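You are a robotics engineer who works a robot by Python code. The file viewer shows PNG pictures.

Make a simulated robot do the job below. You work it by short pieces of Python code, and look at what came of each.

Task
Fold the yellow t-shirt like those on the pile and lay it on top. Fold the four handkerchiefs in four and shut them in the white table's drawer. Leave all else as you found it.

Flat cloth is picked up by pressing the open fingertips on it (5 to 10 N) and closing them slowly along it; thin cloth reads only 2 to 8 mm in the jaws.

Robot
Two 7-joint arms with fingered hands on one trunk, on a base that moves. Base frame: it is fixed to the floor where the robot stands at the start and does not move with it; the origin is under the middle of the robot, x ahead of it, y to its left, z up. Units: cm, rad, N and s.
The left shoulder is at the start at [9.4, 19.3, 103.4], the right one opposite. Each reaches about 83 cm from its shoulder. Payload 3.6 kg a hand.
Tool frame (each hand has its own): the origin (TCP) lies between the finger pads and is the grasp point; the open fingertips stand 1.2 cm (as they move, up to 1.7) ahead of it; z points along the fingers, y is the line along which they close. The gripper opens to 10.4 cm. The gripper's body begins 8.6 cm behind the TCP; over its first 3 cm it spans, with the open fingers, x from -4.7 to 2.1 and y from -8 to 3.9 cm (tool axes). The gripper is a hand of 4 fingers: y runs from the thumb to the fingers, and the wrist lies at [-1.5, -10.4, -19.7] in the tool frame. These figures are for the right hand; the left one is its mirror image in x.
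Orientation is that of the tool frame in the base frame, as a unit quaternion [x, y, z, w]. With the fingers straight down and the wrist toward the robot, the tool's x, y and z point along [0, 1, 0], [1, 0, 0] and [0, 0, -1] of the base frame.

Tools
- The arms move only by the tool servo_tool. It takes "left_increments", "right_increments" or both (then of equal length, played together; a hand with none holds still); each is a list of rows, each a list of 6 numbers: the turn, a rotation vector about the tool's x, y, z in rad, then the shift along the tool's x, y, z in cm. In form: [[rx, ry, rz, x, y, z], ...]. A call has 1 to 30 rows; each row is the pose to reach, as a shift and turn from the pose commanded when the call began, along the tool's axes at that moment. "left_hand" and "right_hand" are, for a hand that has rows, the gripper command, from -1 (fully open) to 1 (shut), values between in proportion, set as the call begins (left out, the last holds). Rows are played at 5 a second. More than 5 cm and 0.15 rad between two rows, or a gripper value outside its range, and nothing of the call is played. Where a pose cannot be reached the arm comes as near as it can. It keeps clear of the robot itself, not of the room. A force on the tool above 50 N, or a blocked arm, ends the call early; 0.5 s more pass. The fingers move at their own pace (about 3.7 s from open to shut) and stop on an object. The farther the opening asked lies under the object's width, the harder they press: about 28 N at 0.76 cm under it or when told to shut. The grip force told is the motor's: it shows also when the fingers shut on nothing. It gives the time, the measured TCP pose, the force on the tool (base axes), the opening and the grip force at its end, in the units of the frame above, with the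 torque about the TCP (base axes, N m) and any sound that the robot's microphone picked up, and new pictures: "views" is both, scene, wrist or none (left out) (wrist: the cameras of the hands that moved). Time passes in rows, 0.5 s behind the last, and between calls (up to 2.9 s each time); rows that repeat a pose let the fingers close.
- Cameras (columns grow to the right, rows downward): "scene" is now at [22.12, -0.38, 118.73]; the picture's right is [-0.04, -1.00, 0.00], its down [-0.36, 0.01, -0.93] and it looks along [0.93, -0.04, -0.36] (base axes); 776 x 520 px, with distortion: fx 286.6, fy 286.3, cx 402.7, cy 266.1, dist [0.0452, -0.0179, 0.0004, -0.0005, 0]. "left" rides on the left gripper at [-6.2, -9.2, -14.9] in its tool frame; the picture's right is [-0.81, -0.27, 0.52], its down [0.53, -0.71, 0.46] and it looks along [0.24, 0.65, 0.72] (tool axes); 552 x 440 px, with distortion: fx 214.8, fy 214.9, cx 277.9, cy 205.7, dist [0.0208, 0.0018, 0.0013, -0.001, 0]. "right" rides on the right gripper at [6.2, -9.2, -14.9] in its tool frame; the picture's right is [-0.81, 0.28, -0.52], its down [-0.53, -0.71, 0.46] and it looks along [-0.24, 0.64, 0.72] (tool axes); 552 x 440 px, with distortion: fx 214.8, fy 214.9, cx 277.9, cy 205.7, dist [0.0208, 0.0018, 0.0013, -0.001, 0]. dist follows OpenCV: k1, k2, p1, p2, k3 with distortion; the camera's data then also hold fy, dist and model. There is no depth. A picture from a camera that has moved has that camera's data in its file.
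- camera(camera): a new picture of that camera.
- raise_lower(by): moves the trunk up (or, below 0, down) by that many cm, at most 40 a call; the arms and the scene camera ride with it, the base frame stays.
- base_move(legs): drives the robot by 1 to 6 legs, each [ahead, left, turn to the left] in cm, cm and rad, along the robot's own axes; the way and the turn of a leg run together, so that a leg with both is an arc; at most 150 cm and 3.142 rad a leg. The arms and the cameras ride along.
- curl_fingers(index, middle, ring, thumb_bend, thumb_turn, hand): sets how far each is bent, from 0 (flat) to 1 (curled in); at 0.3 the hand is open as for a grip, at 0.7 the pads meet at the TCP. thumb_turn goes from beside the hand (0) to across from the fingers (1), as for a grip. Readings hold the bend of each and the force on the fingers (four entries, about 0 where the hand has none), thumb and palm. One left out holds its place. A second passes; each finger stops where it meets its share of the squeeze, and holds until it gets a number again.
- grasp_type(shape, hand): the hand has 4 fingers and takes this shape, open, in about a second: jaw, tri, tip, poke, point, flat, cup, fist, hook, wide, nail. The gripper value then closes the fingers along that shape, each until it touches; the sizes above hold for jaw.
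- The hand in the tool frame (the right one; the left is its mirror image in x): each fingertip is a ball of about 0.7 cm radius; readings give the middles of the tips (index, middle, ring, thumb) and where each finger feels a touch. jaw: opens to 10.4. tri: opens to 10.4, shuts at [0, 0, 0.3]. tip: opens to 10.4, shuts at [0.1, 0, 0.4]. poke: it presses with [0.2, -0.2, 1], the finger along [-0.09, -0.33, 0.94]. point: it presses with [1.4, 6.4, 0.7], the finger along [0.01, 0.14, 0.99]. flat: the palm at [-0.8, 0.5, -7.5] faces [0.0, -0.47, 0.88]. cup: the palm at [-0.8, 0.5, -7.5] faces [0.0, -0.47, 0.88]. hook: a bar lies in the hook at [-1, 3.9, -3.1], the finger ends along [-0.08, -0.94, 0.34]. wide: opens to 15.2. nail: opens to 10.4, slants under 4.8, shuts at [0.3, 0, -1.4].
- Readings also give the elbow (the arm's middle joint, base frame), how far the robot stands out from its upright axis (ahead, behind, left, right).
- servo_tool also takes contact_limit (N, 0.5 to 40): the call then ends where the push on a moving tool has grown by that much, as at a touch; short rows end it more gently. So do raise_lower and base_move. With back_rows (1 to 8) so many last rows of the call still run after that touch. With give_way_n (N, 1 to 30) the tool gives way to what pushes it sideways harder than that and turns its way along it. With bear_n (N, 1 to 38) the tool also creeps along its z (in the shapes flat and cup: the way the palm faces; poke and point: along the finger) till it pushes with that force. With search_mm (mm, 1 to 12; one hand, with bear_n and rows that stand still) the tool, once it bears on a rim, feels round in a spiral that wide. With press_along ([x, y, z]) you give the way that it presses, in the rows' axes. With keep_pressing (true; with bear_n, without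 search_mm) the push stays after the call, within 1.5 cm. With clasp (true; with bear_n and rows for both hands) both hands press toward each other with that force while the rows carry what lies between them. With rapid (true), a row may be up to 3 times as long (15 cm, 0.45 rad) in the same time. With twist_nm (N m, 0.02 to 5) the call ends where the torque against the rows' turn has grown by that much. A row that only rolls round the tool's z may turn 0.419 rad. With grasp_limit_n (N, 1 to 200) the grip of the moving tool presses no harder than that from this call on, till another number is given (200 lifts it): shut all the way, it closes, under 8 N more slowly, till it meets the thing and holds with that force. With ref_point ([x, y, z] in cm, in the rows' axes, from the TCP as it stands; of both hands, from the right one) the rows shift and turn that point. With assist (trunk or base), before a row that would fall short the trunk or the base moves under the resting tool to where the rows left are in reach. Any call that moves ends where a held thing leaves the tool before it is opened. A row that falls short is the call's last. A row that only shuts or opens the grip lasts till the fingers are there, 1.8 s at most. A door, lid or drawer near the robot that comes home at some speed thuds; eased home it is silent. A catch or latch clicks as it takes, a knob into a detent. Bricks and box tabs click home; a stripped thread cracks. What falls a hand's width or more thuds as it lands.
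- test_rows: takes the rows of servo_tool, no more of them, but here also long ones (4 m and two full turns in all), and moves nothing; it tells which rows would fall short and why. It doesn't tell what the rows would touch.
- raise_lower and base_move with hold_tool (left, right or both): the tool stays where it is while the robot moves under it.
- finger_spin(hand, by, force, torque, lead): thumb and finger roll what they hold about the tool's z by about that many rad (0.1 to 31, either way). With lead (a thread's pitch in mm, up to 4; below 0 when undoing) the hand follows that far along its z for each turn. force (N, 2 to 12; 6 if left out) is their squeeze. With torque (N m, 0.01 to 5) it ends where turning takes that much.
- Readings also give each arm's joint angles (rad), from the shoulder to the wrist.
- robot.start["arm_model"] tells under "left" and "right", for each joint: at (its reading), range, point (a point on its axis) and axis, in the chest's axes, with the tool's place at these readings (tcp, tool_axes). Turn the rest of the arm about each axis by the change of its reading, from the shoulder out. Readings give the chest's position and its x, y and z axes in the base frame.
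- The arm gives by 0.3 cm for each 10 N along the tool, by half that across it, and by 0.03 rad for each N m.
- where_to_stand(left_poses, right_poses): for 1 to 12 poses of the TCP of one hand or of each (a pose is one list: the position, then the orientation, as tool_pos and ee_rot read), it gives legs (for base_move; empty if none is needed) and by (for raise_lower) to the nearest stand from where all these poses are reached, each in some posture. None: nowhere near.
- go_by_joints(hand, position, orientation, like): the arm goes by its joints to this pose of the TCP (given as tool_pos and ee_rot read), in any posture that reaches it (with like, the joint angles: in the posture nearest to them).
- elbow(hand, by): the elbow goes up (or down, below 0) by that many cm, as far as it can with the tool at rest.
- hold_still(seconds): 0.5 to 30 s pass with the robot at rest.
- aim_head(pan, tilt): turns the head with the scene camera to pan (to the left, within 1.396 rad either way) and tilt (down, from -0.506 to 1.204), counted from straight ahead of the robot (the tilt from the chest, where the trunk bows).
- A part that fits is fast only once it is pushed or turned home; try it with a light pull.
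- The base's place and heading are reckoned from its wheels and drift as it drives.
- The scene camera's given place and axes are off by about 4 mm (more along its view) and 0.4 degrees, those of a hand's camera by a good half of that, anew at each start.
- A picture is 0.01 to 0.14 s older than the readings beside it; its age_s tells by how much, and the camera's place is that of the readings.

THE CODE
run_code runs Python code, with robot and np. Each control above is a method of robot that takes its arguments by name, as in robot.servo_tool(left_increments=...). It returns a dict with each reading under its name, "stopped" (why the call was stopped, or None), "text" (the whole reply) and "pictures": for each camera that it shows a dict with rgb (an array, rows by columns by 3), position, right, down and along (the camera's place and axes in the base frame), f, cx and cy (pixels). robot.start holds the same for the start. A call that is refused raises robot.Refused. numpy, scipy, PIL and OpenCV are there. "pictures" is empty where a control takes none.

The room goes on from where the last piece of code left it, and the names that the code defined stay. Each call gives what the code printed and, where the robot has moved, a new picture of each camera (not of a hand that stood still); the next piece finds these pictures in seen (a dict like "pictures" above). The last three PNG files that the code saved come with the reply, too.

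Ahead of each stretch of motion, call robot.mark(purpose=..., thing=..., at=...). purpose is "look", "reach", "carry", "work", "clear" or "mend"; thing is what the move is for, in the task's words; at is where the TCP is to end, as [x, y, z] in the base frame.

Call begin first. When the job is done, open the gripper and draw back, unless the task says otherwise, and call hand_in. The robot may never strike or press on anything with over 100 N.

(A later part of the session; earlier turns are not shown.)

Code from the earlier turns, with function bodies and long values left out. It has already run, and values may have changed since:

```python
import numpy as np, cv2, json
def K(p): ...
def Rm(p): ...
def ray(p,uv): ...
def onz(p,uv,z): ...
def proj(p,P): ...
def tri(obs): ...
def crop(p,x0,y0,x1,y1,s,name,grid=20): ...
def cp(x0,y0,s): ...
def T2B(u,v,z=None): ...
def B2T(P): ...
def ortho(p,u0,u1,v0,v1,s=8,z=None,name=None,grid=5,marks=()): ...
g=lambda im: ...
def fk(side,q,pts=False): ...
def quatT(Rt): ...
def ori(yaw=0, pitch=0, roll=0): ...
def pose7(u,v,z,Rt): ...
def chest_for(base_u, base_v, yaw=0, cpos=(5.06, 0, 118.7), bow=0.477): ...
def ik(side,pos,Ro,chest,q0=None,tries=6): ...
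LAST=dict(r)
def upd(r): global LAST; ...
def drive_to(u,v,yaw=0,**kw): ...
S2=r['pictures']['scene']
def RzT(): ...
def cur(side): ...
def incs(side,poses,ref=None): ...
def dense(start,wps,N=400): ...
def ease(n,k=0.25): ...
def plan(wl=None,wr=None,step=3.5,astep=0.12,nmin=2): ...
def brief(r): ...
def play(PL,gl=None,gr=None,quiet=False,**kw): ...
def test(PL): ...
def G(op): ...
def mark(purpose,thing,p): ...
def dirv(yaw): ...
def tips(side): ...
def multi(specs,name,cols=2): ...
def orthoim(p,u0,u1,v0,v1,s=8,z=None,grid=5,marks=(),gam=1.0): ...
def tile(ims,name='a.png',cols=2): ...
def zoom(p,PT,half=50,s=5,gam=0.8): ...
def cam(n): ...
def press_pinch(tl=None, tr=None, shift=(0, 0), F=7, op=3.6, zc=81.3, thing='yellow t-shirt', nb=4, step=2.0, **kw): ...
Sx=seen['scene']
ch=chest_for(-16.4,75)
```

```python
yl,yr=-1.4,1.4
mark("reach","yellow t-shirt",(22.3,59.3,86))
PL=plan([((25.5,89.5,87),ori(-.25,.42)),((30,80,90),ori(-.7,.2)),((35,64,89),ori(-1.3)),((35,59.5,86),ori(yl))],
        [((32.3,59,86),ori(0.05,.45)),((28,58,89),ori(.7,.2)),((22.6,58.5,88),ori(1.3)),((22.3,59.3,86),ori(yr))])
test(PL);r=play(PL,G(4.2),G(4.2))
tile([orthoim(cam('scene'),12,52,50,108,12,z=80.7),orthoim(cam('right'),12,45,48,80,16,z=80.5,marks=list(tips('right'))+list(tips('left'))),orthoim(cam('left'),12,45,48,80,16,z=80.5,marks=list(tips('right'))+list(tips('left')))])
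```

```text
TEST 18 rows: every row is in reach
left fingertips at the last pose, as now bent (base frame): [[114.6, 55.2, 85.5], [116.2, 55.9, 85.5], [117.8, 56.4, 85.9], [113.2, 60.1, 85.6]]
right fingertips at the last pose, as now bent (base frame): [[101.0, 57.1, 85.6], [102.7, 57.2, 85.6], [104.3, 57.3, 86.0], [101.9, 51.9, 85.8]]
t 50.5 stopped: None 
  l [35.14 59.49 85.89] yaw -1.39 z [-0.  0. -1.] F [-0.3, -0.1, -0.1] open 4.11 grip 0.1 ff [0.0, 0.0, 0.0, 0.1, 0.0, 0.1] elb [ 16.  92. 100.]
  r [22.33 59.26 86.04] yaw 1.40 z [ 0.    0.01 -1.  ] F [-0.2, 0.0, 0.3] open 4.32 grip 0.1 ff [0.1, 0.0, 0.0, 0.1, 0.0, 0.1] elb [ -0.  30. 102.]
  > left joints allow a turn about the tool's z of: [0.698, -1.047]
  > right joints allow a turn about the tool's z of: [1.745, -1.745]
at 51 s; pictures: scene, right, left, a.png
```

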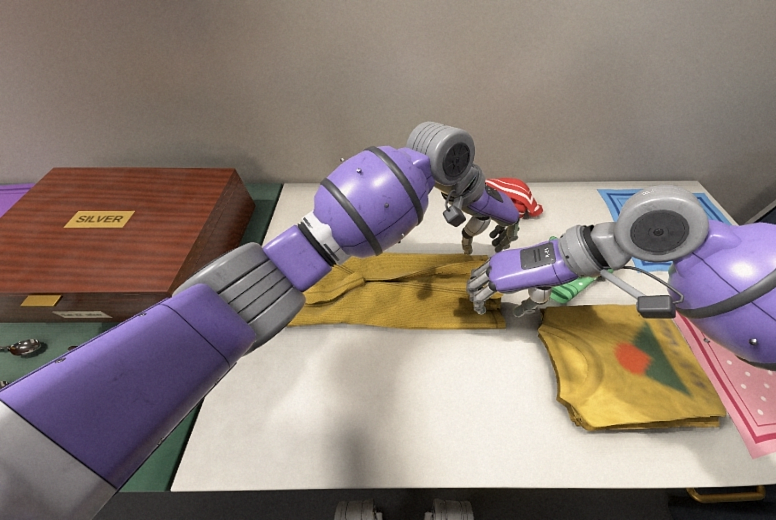

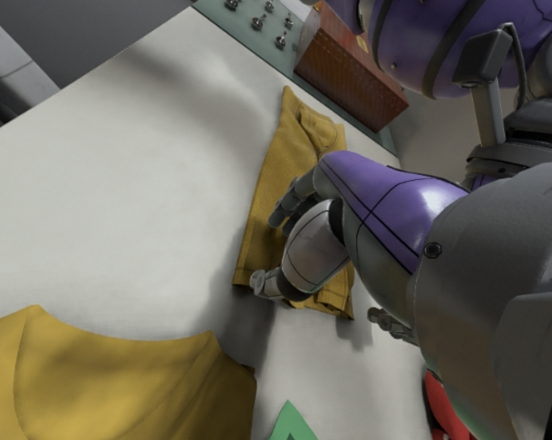

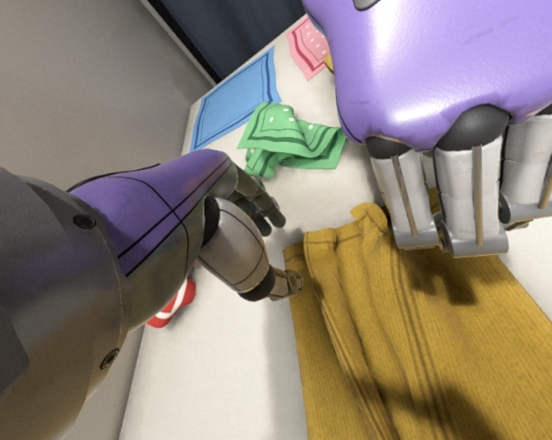

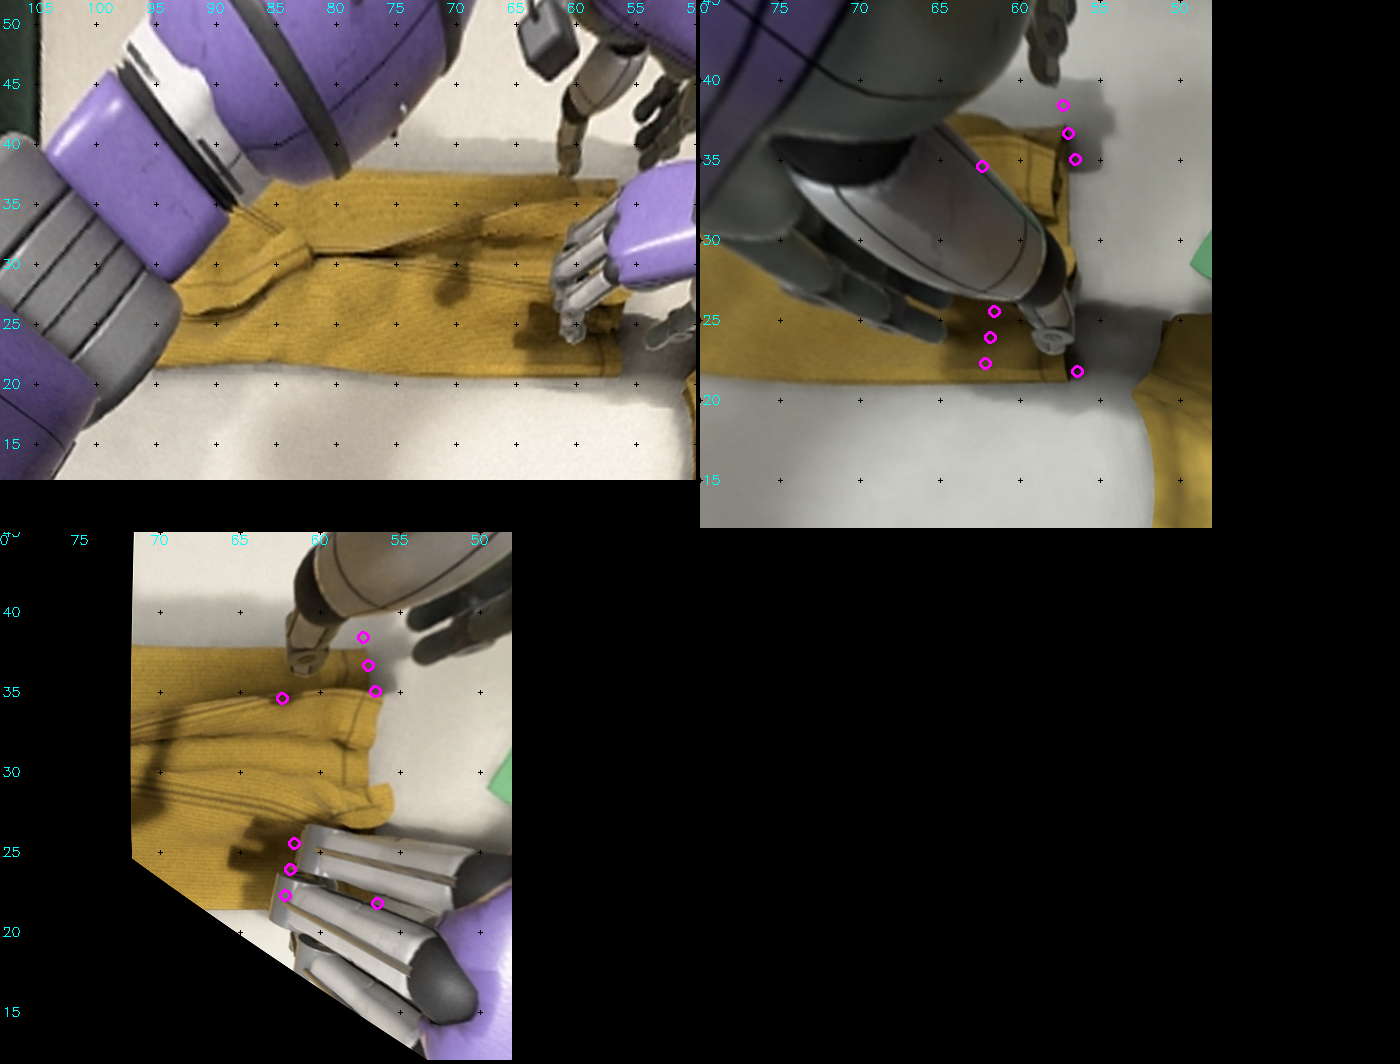

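```python
r=press_pinch((35.0,59.7,yl),(22.7,59.7,yr),shift=(-1.9,1.9),F=8,op=4.2,zc=81.9,nb=5)
tile([zoom(cam('left'),cur('left')[0],80,4),zoom(cam('right'),cur('right')[0],80,4),zoom(cam('scene'),(28,60,81),70,5)])
```

```text
t 53.0 stopped: None 
  l [35.05 59.67 81.43] yaw -1.40 z [ 0.01 -0.   -1.  ] F [-0.3, 0.2, 7.6] open 4.17 grip 0.0 ff [0.1, 0.1, 0.0, 0.1, 0.0, 0.1] elb [15. 92. 99.]
  r [22.68 59.8  81.22] yaw 1.40 z [ 0.01  0.   -1.  ] F [-0.3, -0.6, 10.0] open 4.17 grip 0.1 ff [0.1, 0.0, 0.0, 0.0, 0.0, 0.0] elb [ -1.  31. 100.]
  > left joints allow a turn about the tool's z of: [0.698, -1.047]
  > right joints allow a turn about the tool's z of: [2.443, -1.745]
t 55.6 stopped: None 
  l [34.73 61.45 81.54] yaw -1.40 z [ 0.01 -0.01 -1.  ] F [1.4, -1.2, 8.3] open 0.0 grip 28.1 ff [0.0, 0.1, 0.0, 0.1, 0.0, 0.1] elb [15. 93. 98.]
  r [23.04 61.6  81.34] yaw 1.40 z [ 0.01 -0.01 -1.  ] F [-0.1, -0.6, 6.8] open 0.0 grip 27.8 ff [0.1, 0.1, 0.1, 0.1, 0.0, 0.0] elb [ 1. 33. 99.]
  > left joints allow a turn about the tool's z of: [0.698, -1.047]
  > right joints allow a turn about the tool's z of: [2.443, -1.571]
at 56 s; pictures: scene, right, left, a.png
```

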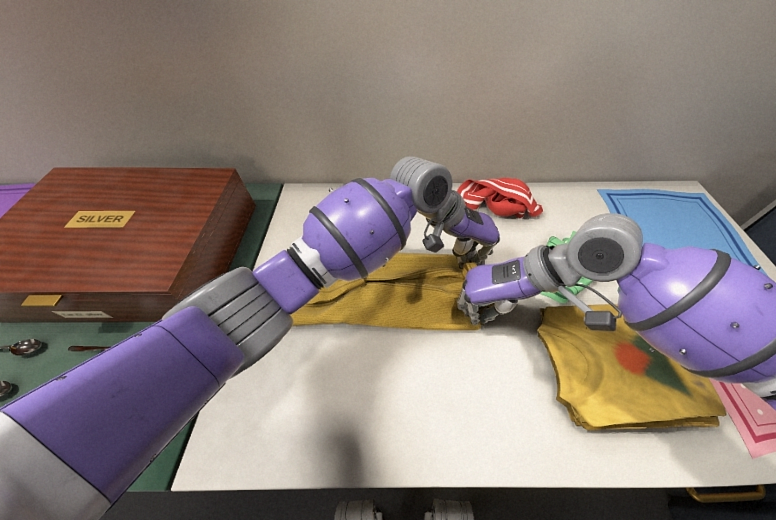

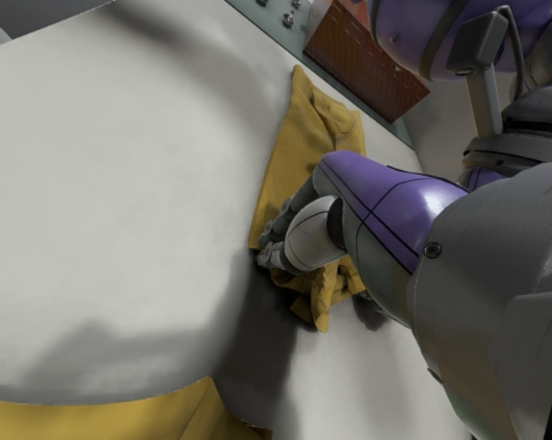

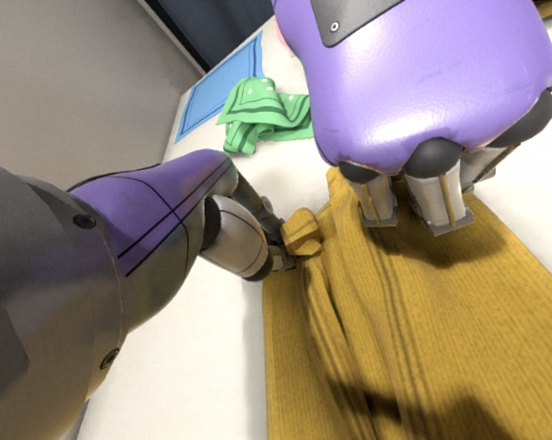

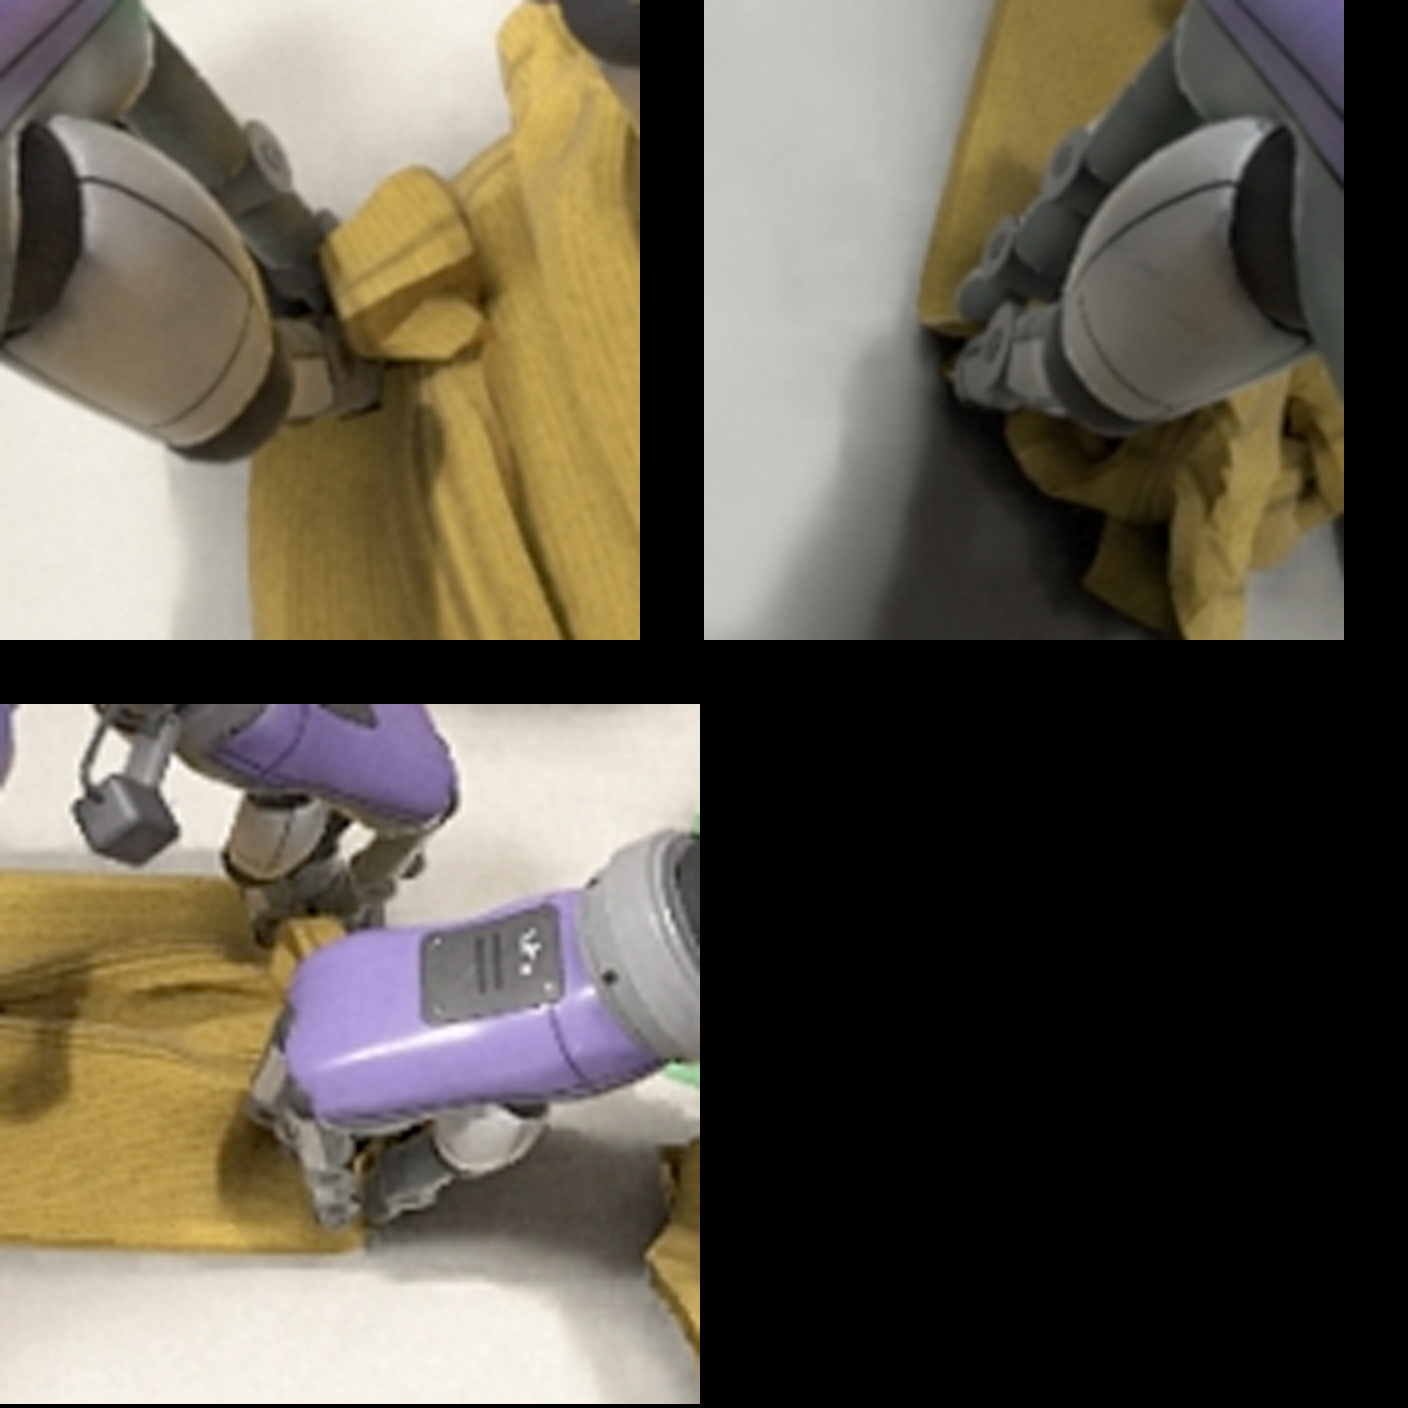

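```python
mark("work","yellow t-shirt",(23,77,94.5))
def arc(u,y0,y1):
    return [((u,62.5,84),None),((u,66,89),None),((u,71,93),None),((u,77,94.8),ori(y1,0,-.1))]
PL=plan(arc(34.9,yl,-1.35),arc(23.0,yr,1.4),step=2.0);test(PL);r=play(PL)
tile([zoom(cam('left'),cur('left')[0],130,2.5),zoom(cam('right'),cur('right')[0],130,2.5),zoom(cam('scene'),(28,78,86),110,4)])
```

```text
TEST 14 rows: every row is in reach
left fingertips at the last pose, as now bent (base frame): [[109.7, 74.0, 93.9], [110.8, 74.6, 93.9], [112.6, 76.0, 94.3], [109.5, 75.7, 94.0]]
right fingertips at the last pose, as now bent (base frame): [[97.8, 72.3, 94.0], [99.1, 72.4, 94.1], [101.2, 72.1, 94.5], [98.5, 71.1, 94.2]]
t 59.6 stopped: None 
  l [34.92 77.09 94.36] yaw -1.35 z [-0.   -0.09 -1.  ] F [-0.4, -0.4, -0.3] open 0.0 grip 28.4 ff [0.0, 0.0, 0.1, 0.0, 0.0, 0.0] elb [ 14. 106. 101.]
  r [23.1  76.98 94.54] yaw 1.39 z [-0.01 -0.1  -1.  ] F [0.2, 0.0, 0.1] open 0.0 grip 27.7 ff [0.0, 0.1, 0.0, 0.0, 0.0, 0.0] elb [ 14.  45. 101.]
  > left joints allow a turn about the tool's z of: [2.443, -1.047]
  > right joints allow a turn about the tool's z of: [2.269, -1.571]
at 60 s; pictures: scene, right, left, a.png
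```

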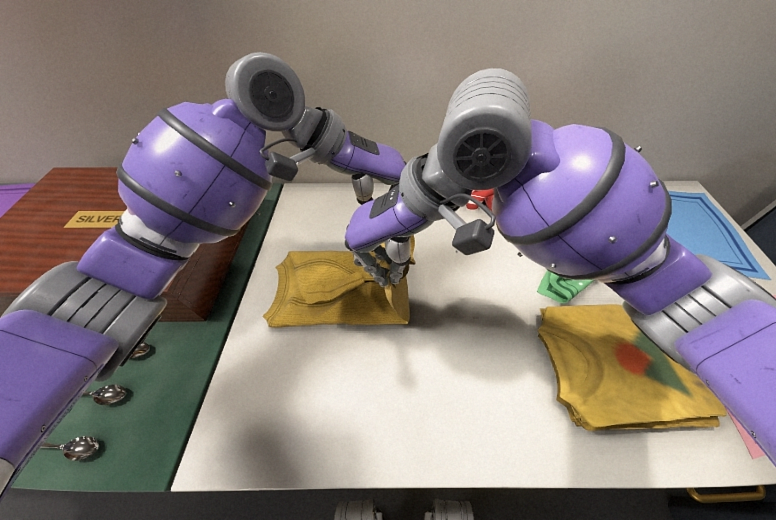

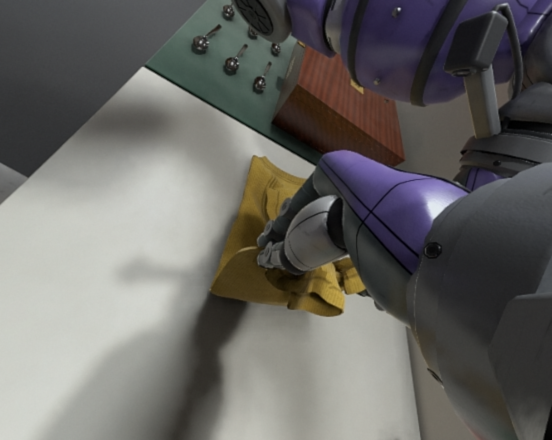

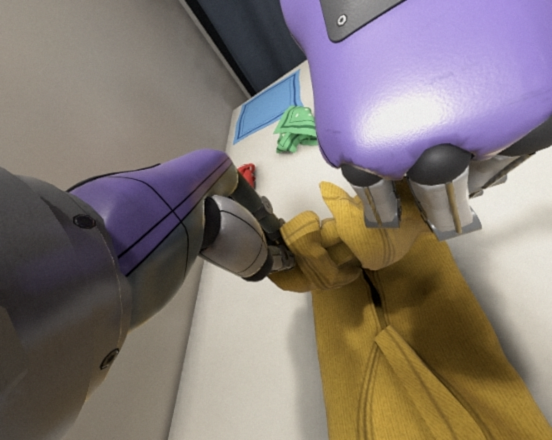

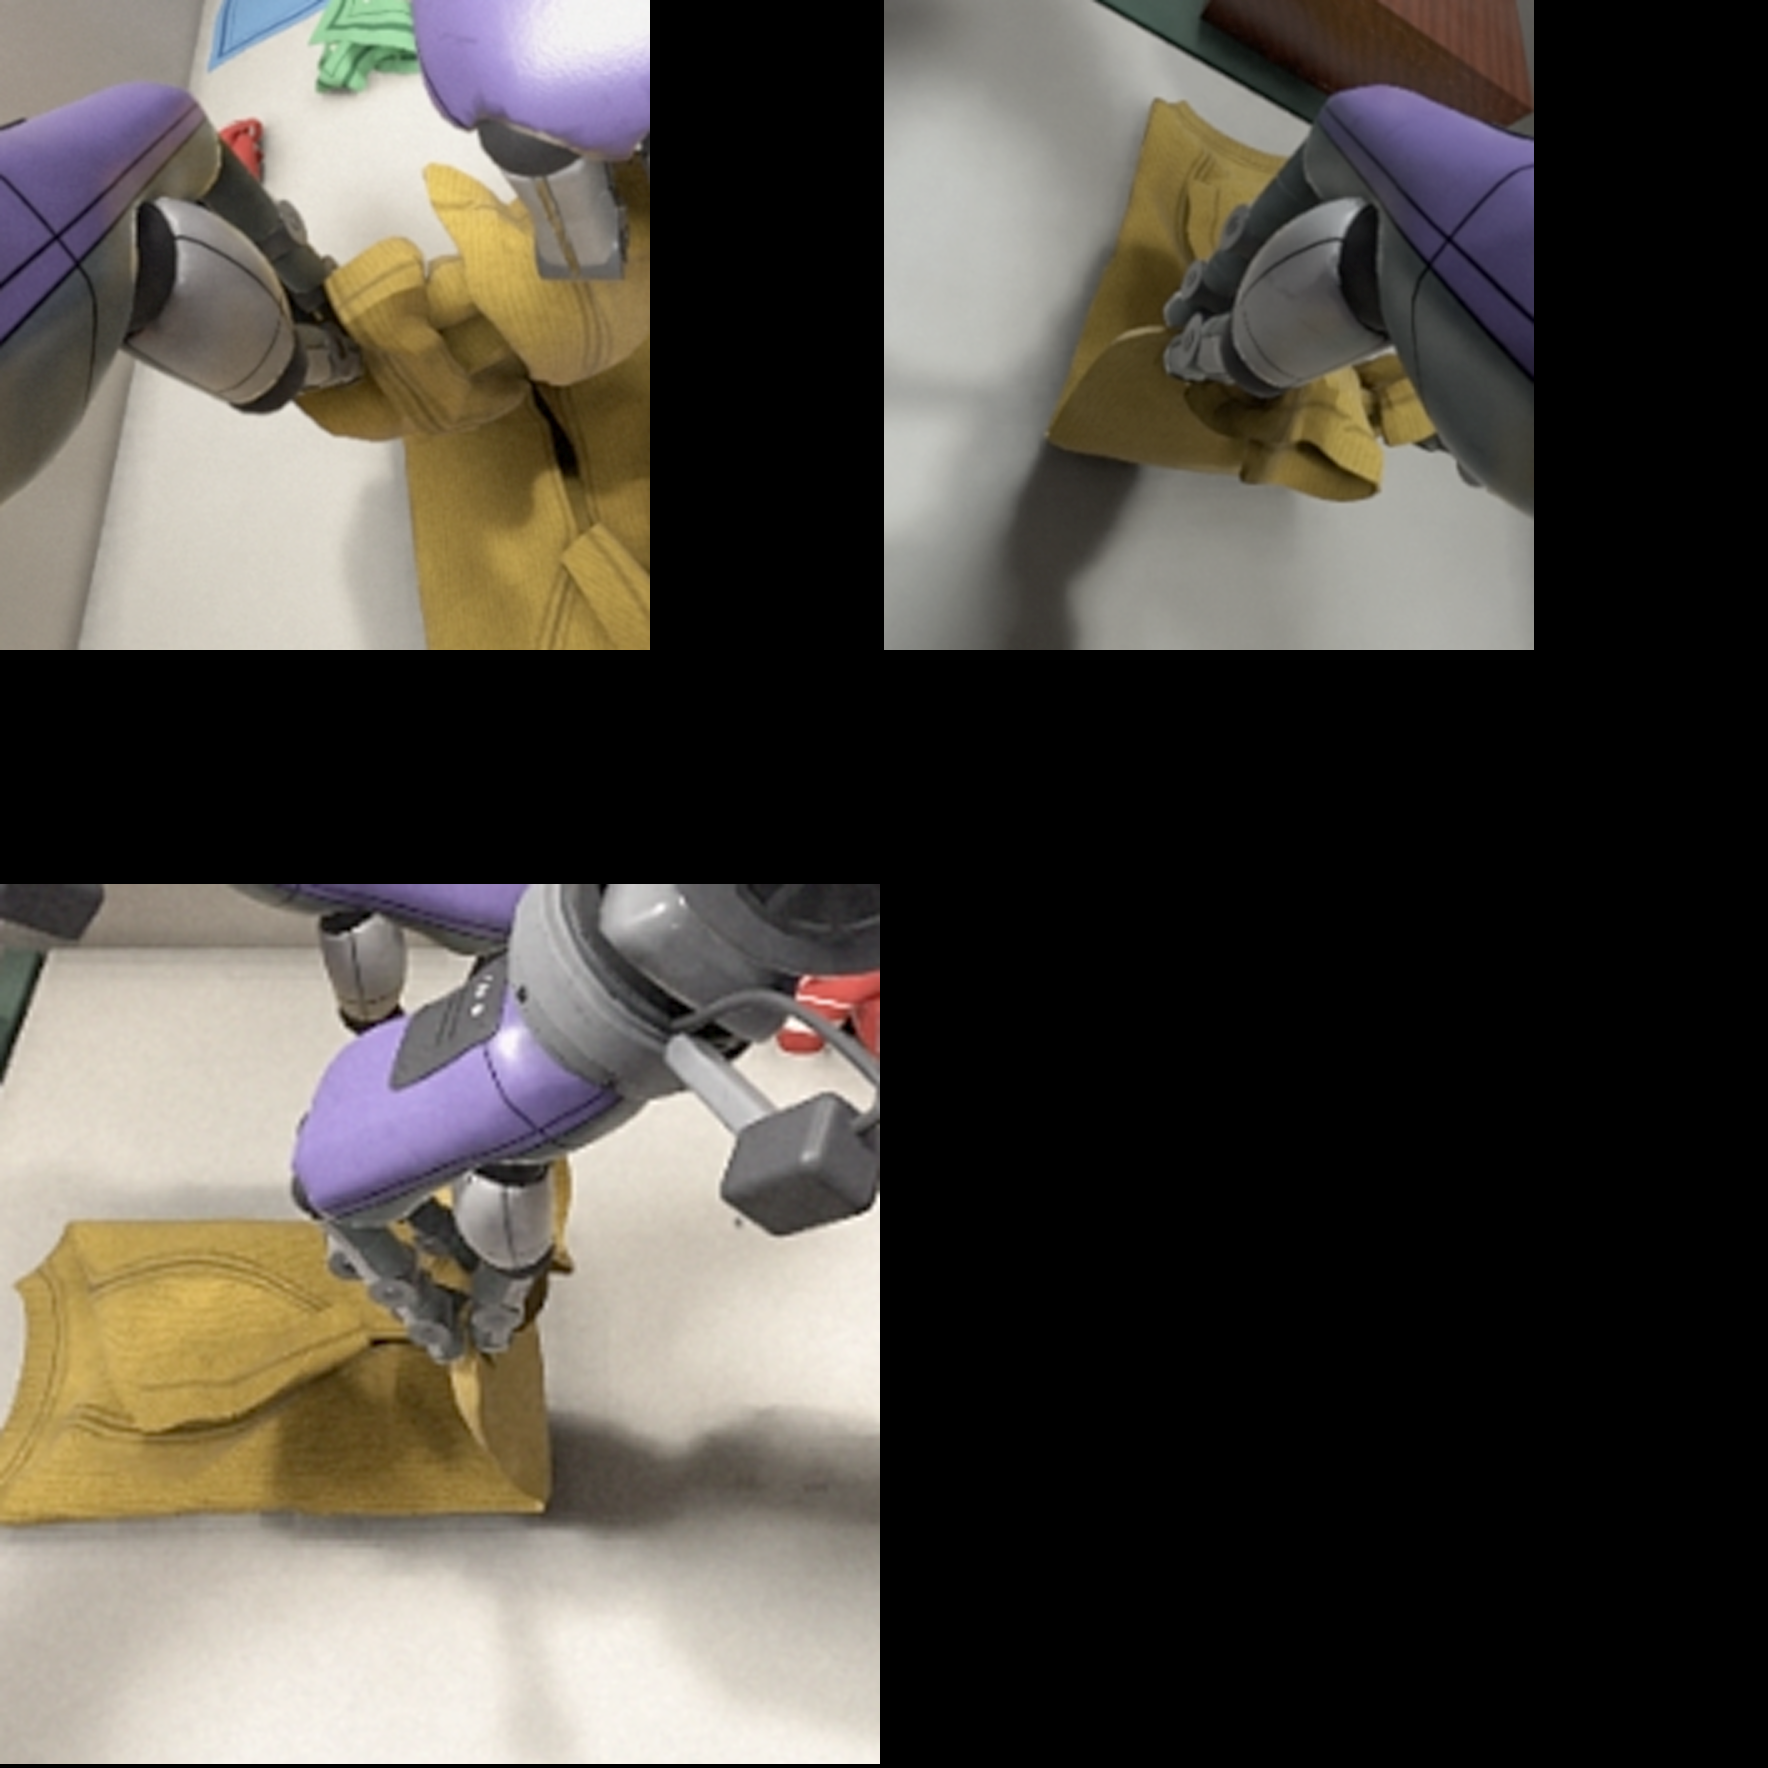

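```python
mark("work","yellow t-shirt",(23,92.5,84.3))
def arc2(u,y1,t):
    return [((u,83,93),None),((u,88.5,89.5),ori(y1,0,t*.8)),((u,92.5,84.5),ori(y1,0,t))]
PL=plan(arc2(35.7,-1.35,-.3),arc2(22.9,1.4,-.4),step=1.8);test(PL);r=play(PL)
tile([orthoim(cam('scene'),12,47,68,108,14,z=81.2),orthoim(cam('right'),12,47,68,108,14,z=81.2),zoom(cam('left'),cur('left')[0],130,2.2),zoom(cam('scene'),(28,88,82),70,4)])
```

```text
TEST 14 rows: every row is in reach
left fingertips at the last pose, as now bent (base frame): [[107.0, 89.1, 84.2], [108.5, 89.7, 84.1], [109.9, 91.1, 84.3], [106.9, 90.8, 83.9]]
right fingertips at the last pose, as now bent (base frame): [[94.1, 87.2, 83.8], [95.5, 87.3, 84.0], [97.4, 87.3, 84.7], [94.8, 86.1, 84.5]]
t 62.8 stopped: None 
  l [35.68 92.44 84.51] yaw -1.34 z [-0.   -0.3  -0.95] F [-1.3, -0.7, 0.2] open 0.0 grip 28.2 ff [0.0, 0.0, 0.1, 0.0, 0.1, 0.0] elb [  6. 112.  98.]
  r [22.81 92.48 84.56] yaw 1.39 z [ 0.   -0.39 -0.92] F [1.0, 0.4, 0.5] open 0.0 grip 28.2 ff [0.0, 0.0, 0.0, 0.1, 0.0, 0.1] elb [ 18.  62. 105.]
  > left joints allow a turn about the tool's z of: [2.094, -0.873]
  > right joints allow a turn about the tool's z of: [1.396, -0.873]
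at 63 s; pictures: scene, right, left, a.png
```

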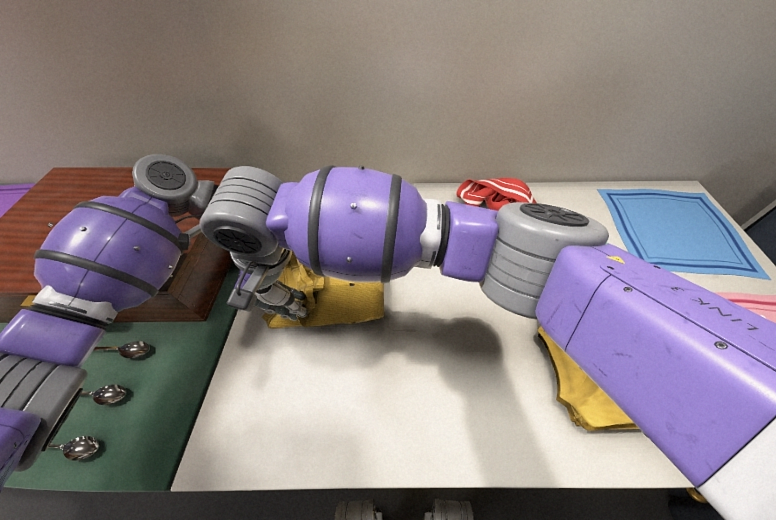

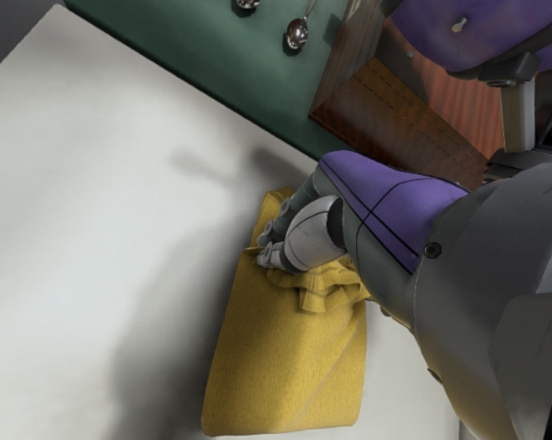

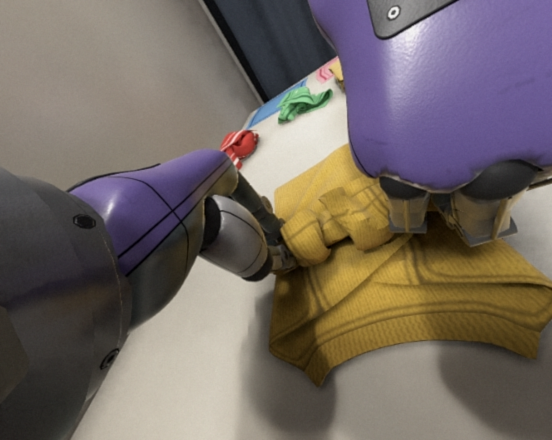

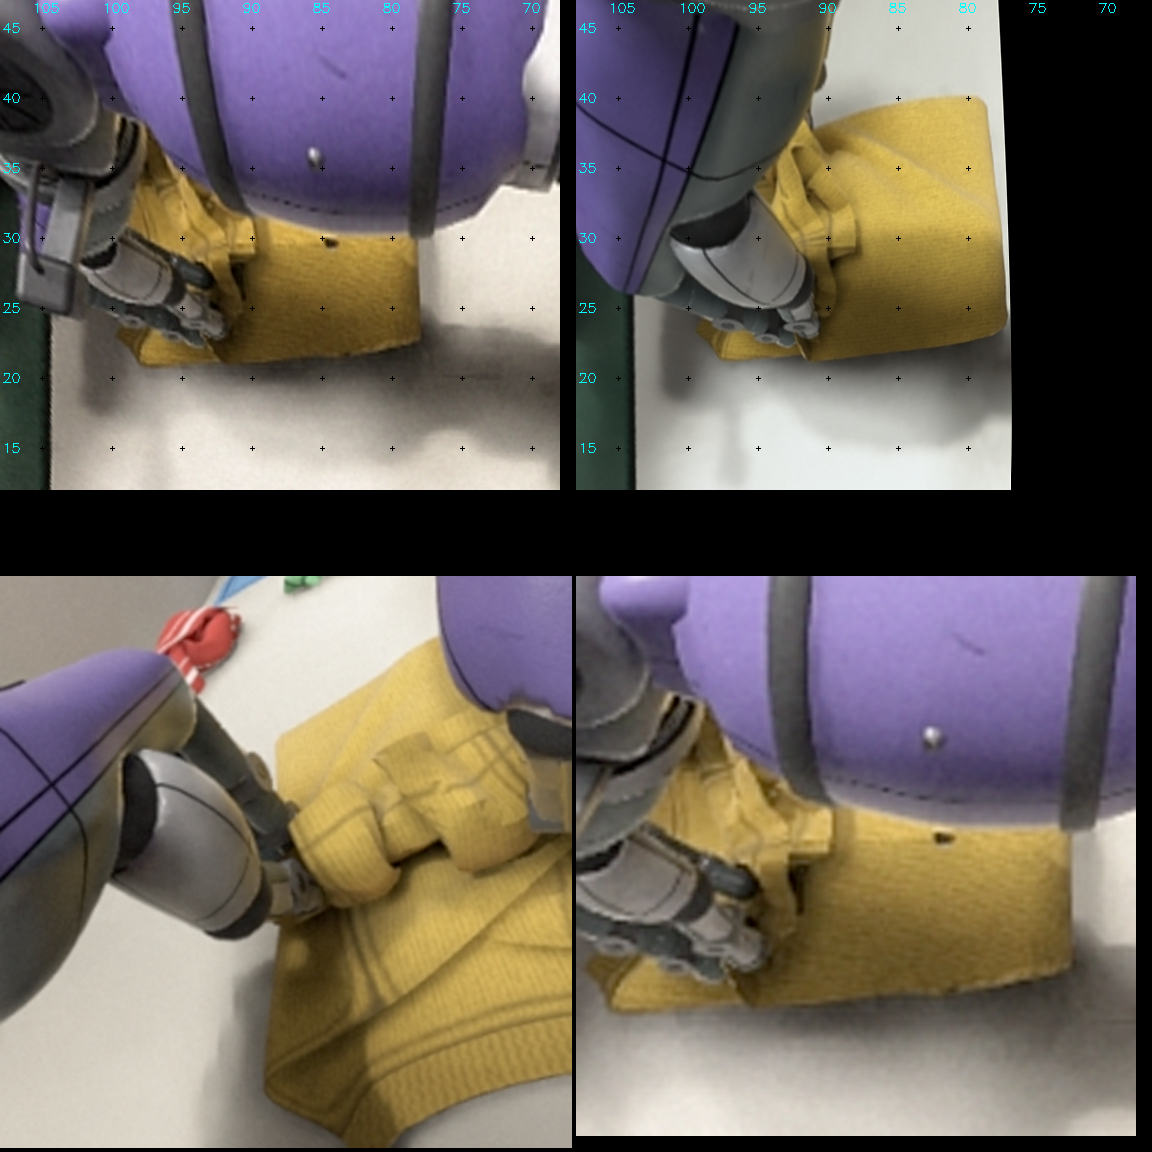

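```python
mark("clear","yellow t-shirt",(23.3,96.5,84.6))
PL=plan([((35.0,96.3,84.7),ori(-1.35,0,-.24))],[((23.3,96.5,84.5),ori(1.4,0,-.35))],step=.65,nmin=8);r=play(PL,G(3.6),G(3.6))
tile([orthoim(cam('scene'),12,47,68,108,14,z=81.2),orthoim(cam('right'),12,47,68,108,14,z=81.2),zoom(cam('left'),cur('left')[0],130,2.2),zoom(cam('scene'),(28,88,82),70,4)])
```

```text
t 65.0 stopped: None 
  l [35.04 96.31 84.7 ] yaw -1.34 z [-0.   -0.24 -0.97] F [0.1, -0.1, -0.1] open 3.66 grip 0.1 ff [0.1, 0.0, 0.1, 0.2, 0.0, 0.0] elb [  6. 114.  99.]
  r [23.32 96.49 84.49] yaw 1.39 z [-0.   -0.35 -0.94] F [0.0, -0.2, 0.2] open 3.78 grip 0.0 ff [0.0, 0.1, 0.1, 0.1, 0.1, 0.1] elb [ 18.  65. 106.]
  > left joints allow a turn about the tool's z of: [2.094, -0.873]
  > right joints allow a turn about the tool's z of: [1.047, -0.698]
at 65 s; pictures: scene, right, left, a.png
```

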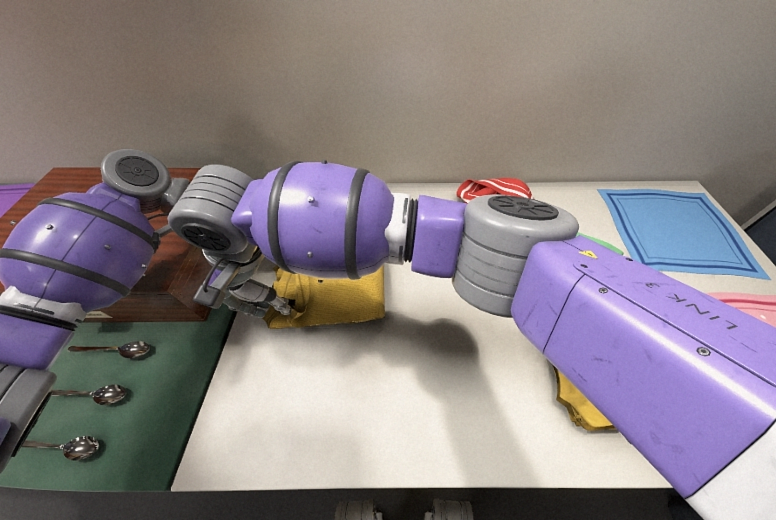

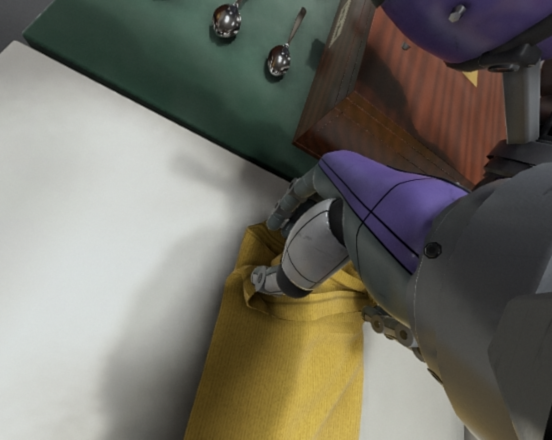

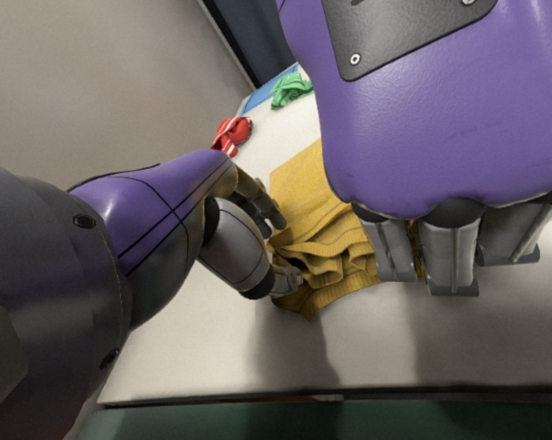

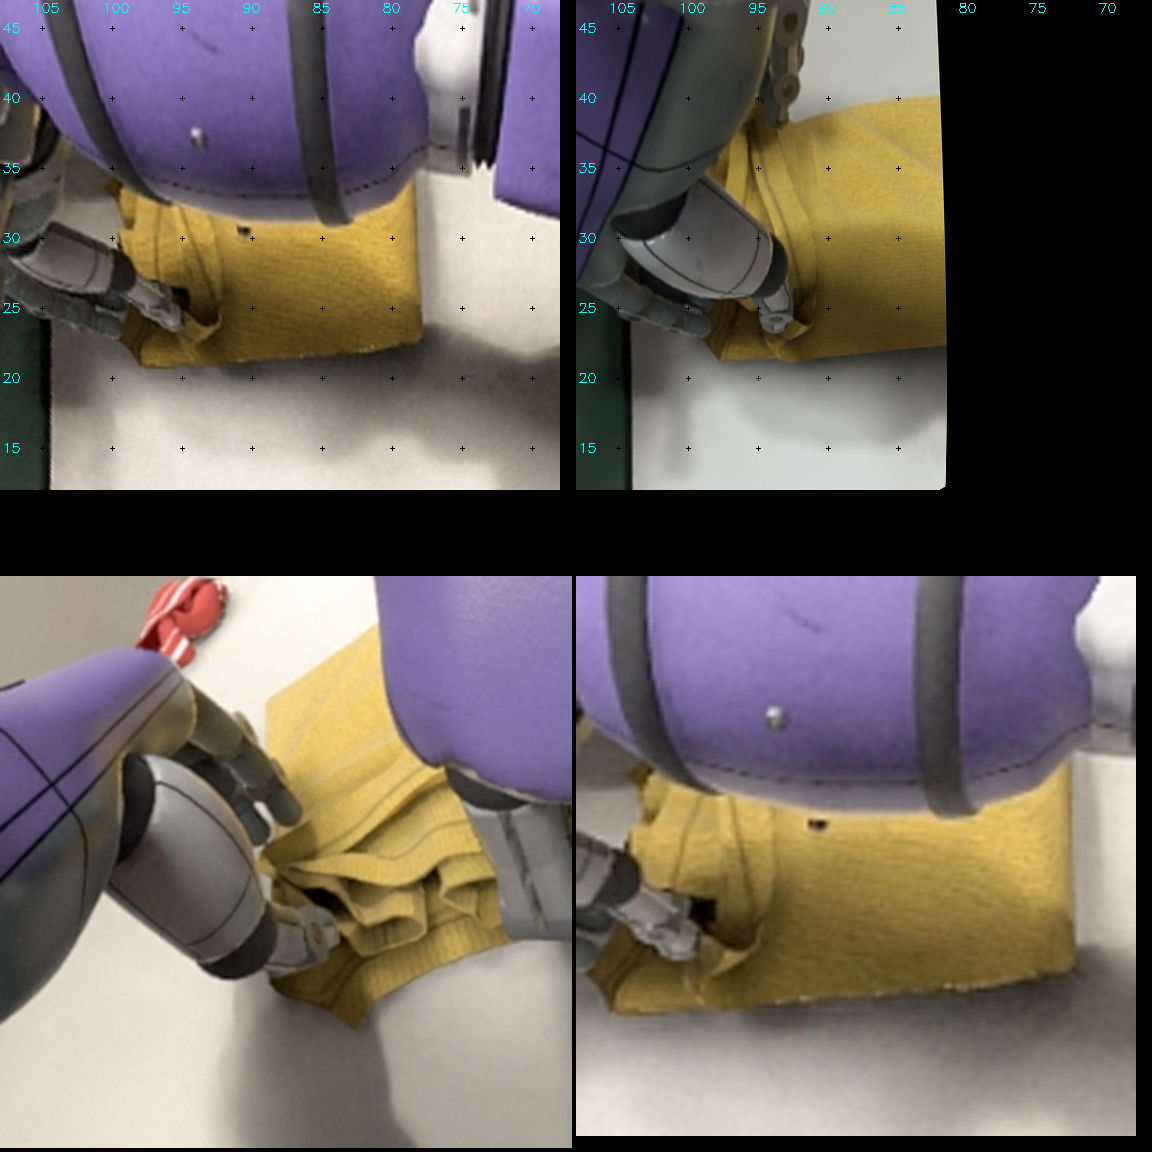

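```python
mark("reach","yellow t-shirt",(35,79,91))
PL=plan([((35.2,96.6,88),ori(-1.25,0,-.2)),((36,96,91),ori(-.45))],[((23.5,96.8,88),ori(1.3,0,-.3)),((27,86,91),ori(.9,0,-.1)),((35,79,91),ori(.45))],step=3);test(PL);r=play(PL,G(5),G(5))
tile([orthoim(cam('scene'),12,47,68,108,14,z=81.5),orthoim(cam('right'),12,47,68,108,14,z=81.5),orthoim(cam('left'),12,47,68,108,14,z=81.5),zoom(cam('scene'),(28,88,82),70,4)])
```

```text
TEST 14 rows: every row is in reach
left fingertips at the last pose, as now bent (base frame): [[109.1, 92.3, 90.6], [109.5, 94.0, 90.6], [109.9, 95.7, 90.9], [104.3, 94.0, 90.7]]
right fingertips at the last pose, as now bent (base frame): [[111.2, 78.7, 90.5], [112.2, 77.3, 90.5], [113.2, 76.1, 90.7], [107.6, 75.0, 90.5]]
t 68.7 stopped: None 
  l [35.99 96.04 90.96] yaw -0.45 z [ 0.  0. -1.] F [-0.5, 0.1, 0.1] open 4.95 grip 0.1 ff [0.0, 0.0, 0.1, 0.0, 0.1, 0.0] elb [  4. 116. 101.]
  r [34.98 78.93 90.88] yaw 0.45 z [-0.  0. -1.] F [-0.1, -0.1, 0.1] open 4.95 grip 0.0 ff [0.0, 0.0, 0.0, 0.0, 0.0, 0.0] elb [ 18.  45. 107.]
  > left joints allow a turn about the tool's z of: [3.142, -1.222]
  > right joints allow a turn about the tool's z of: [2.618, -2.443]
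at 69 s; pictures: scene, right, left, a.png
```

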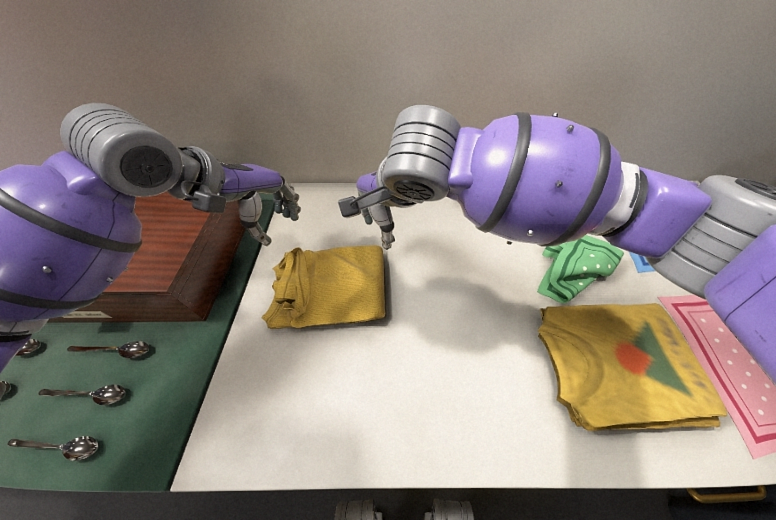

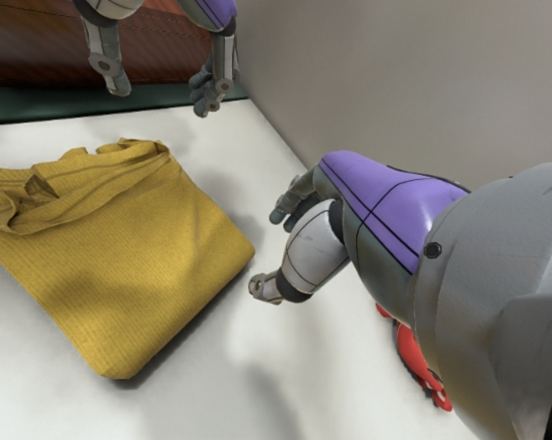

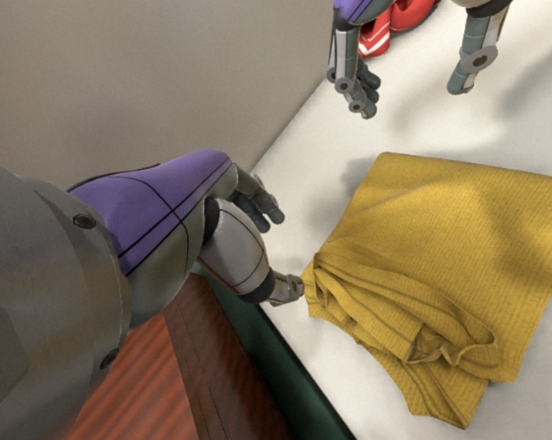

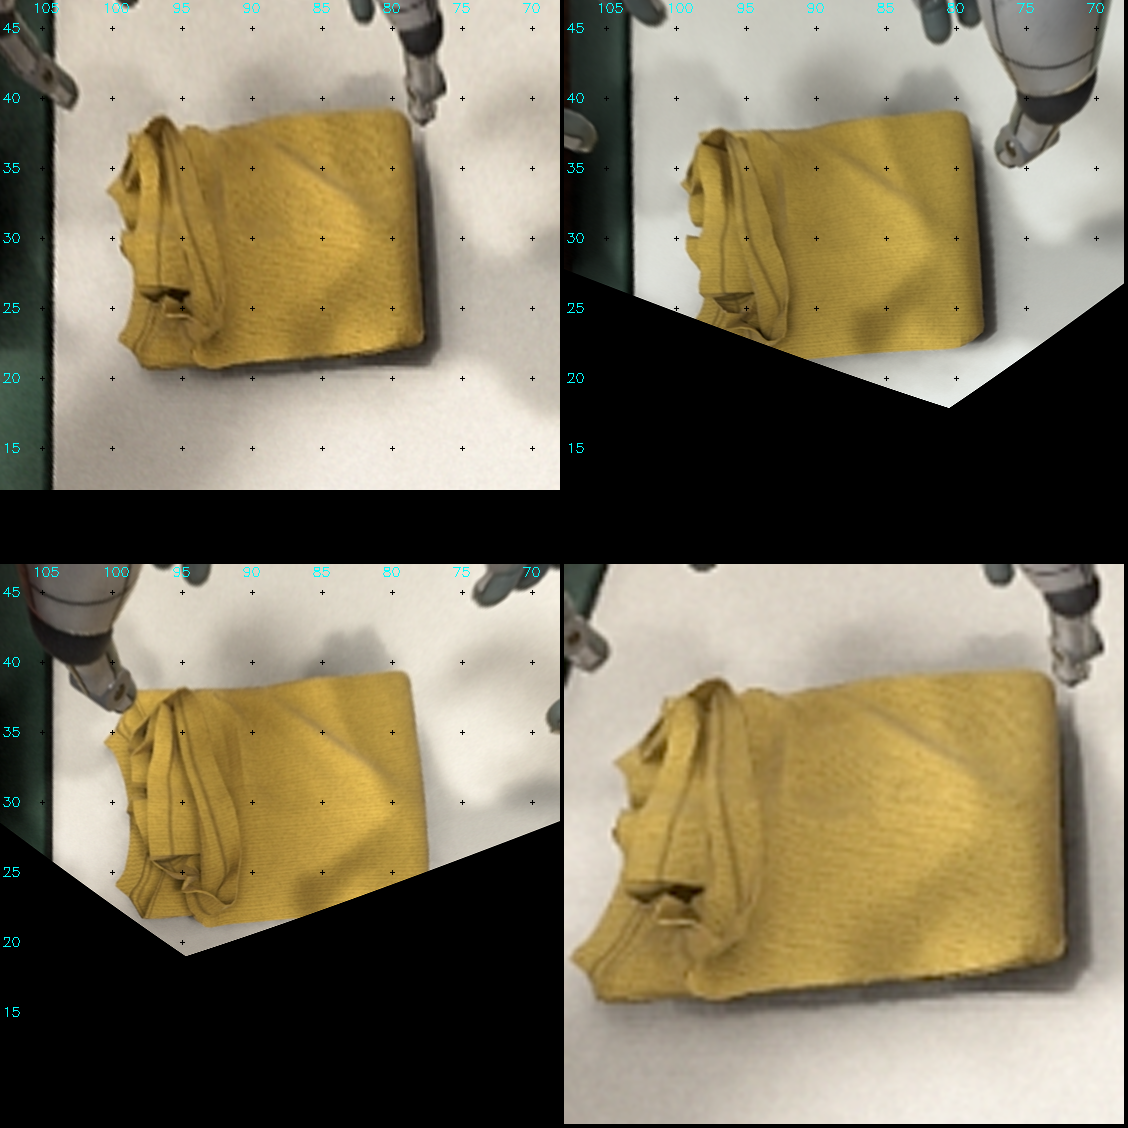

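```python
Lc,Rc,Sc=seen['left'],seen['right'],seen['scene']
crop(Lc,280,130,552,440,4,'a.png');crop(Rc,0,120,280,400,4,'b.png')
```

```text
at 69 s; pictures: a.png, b.png
```

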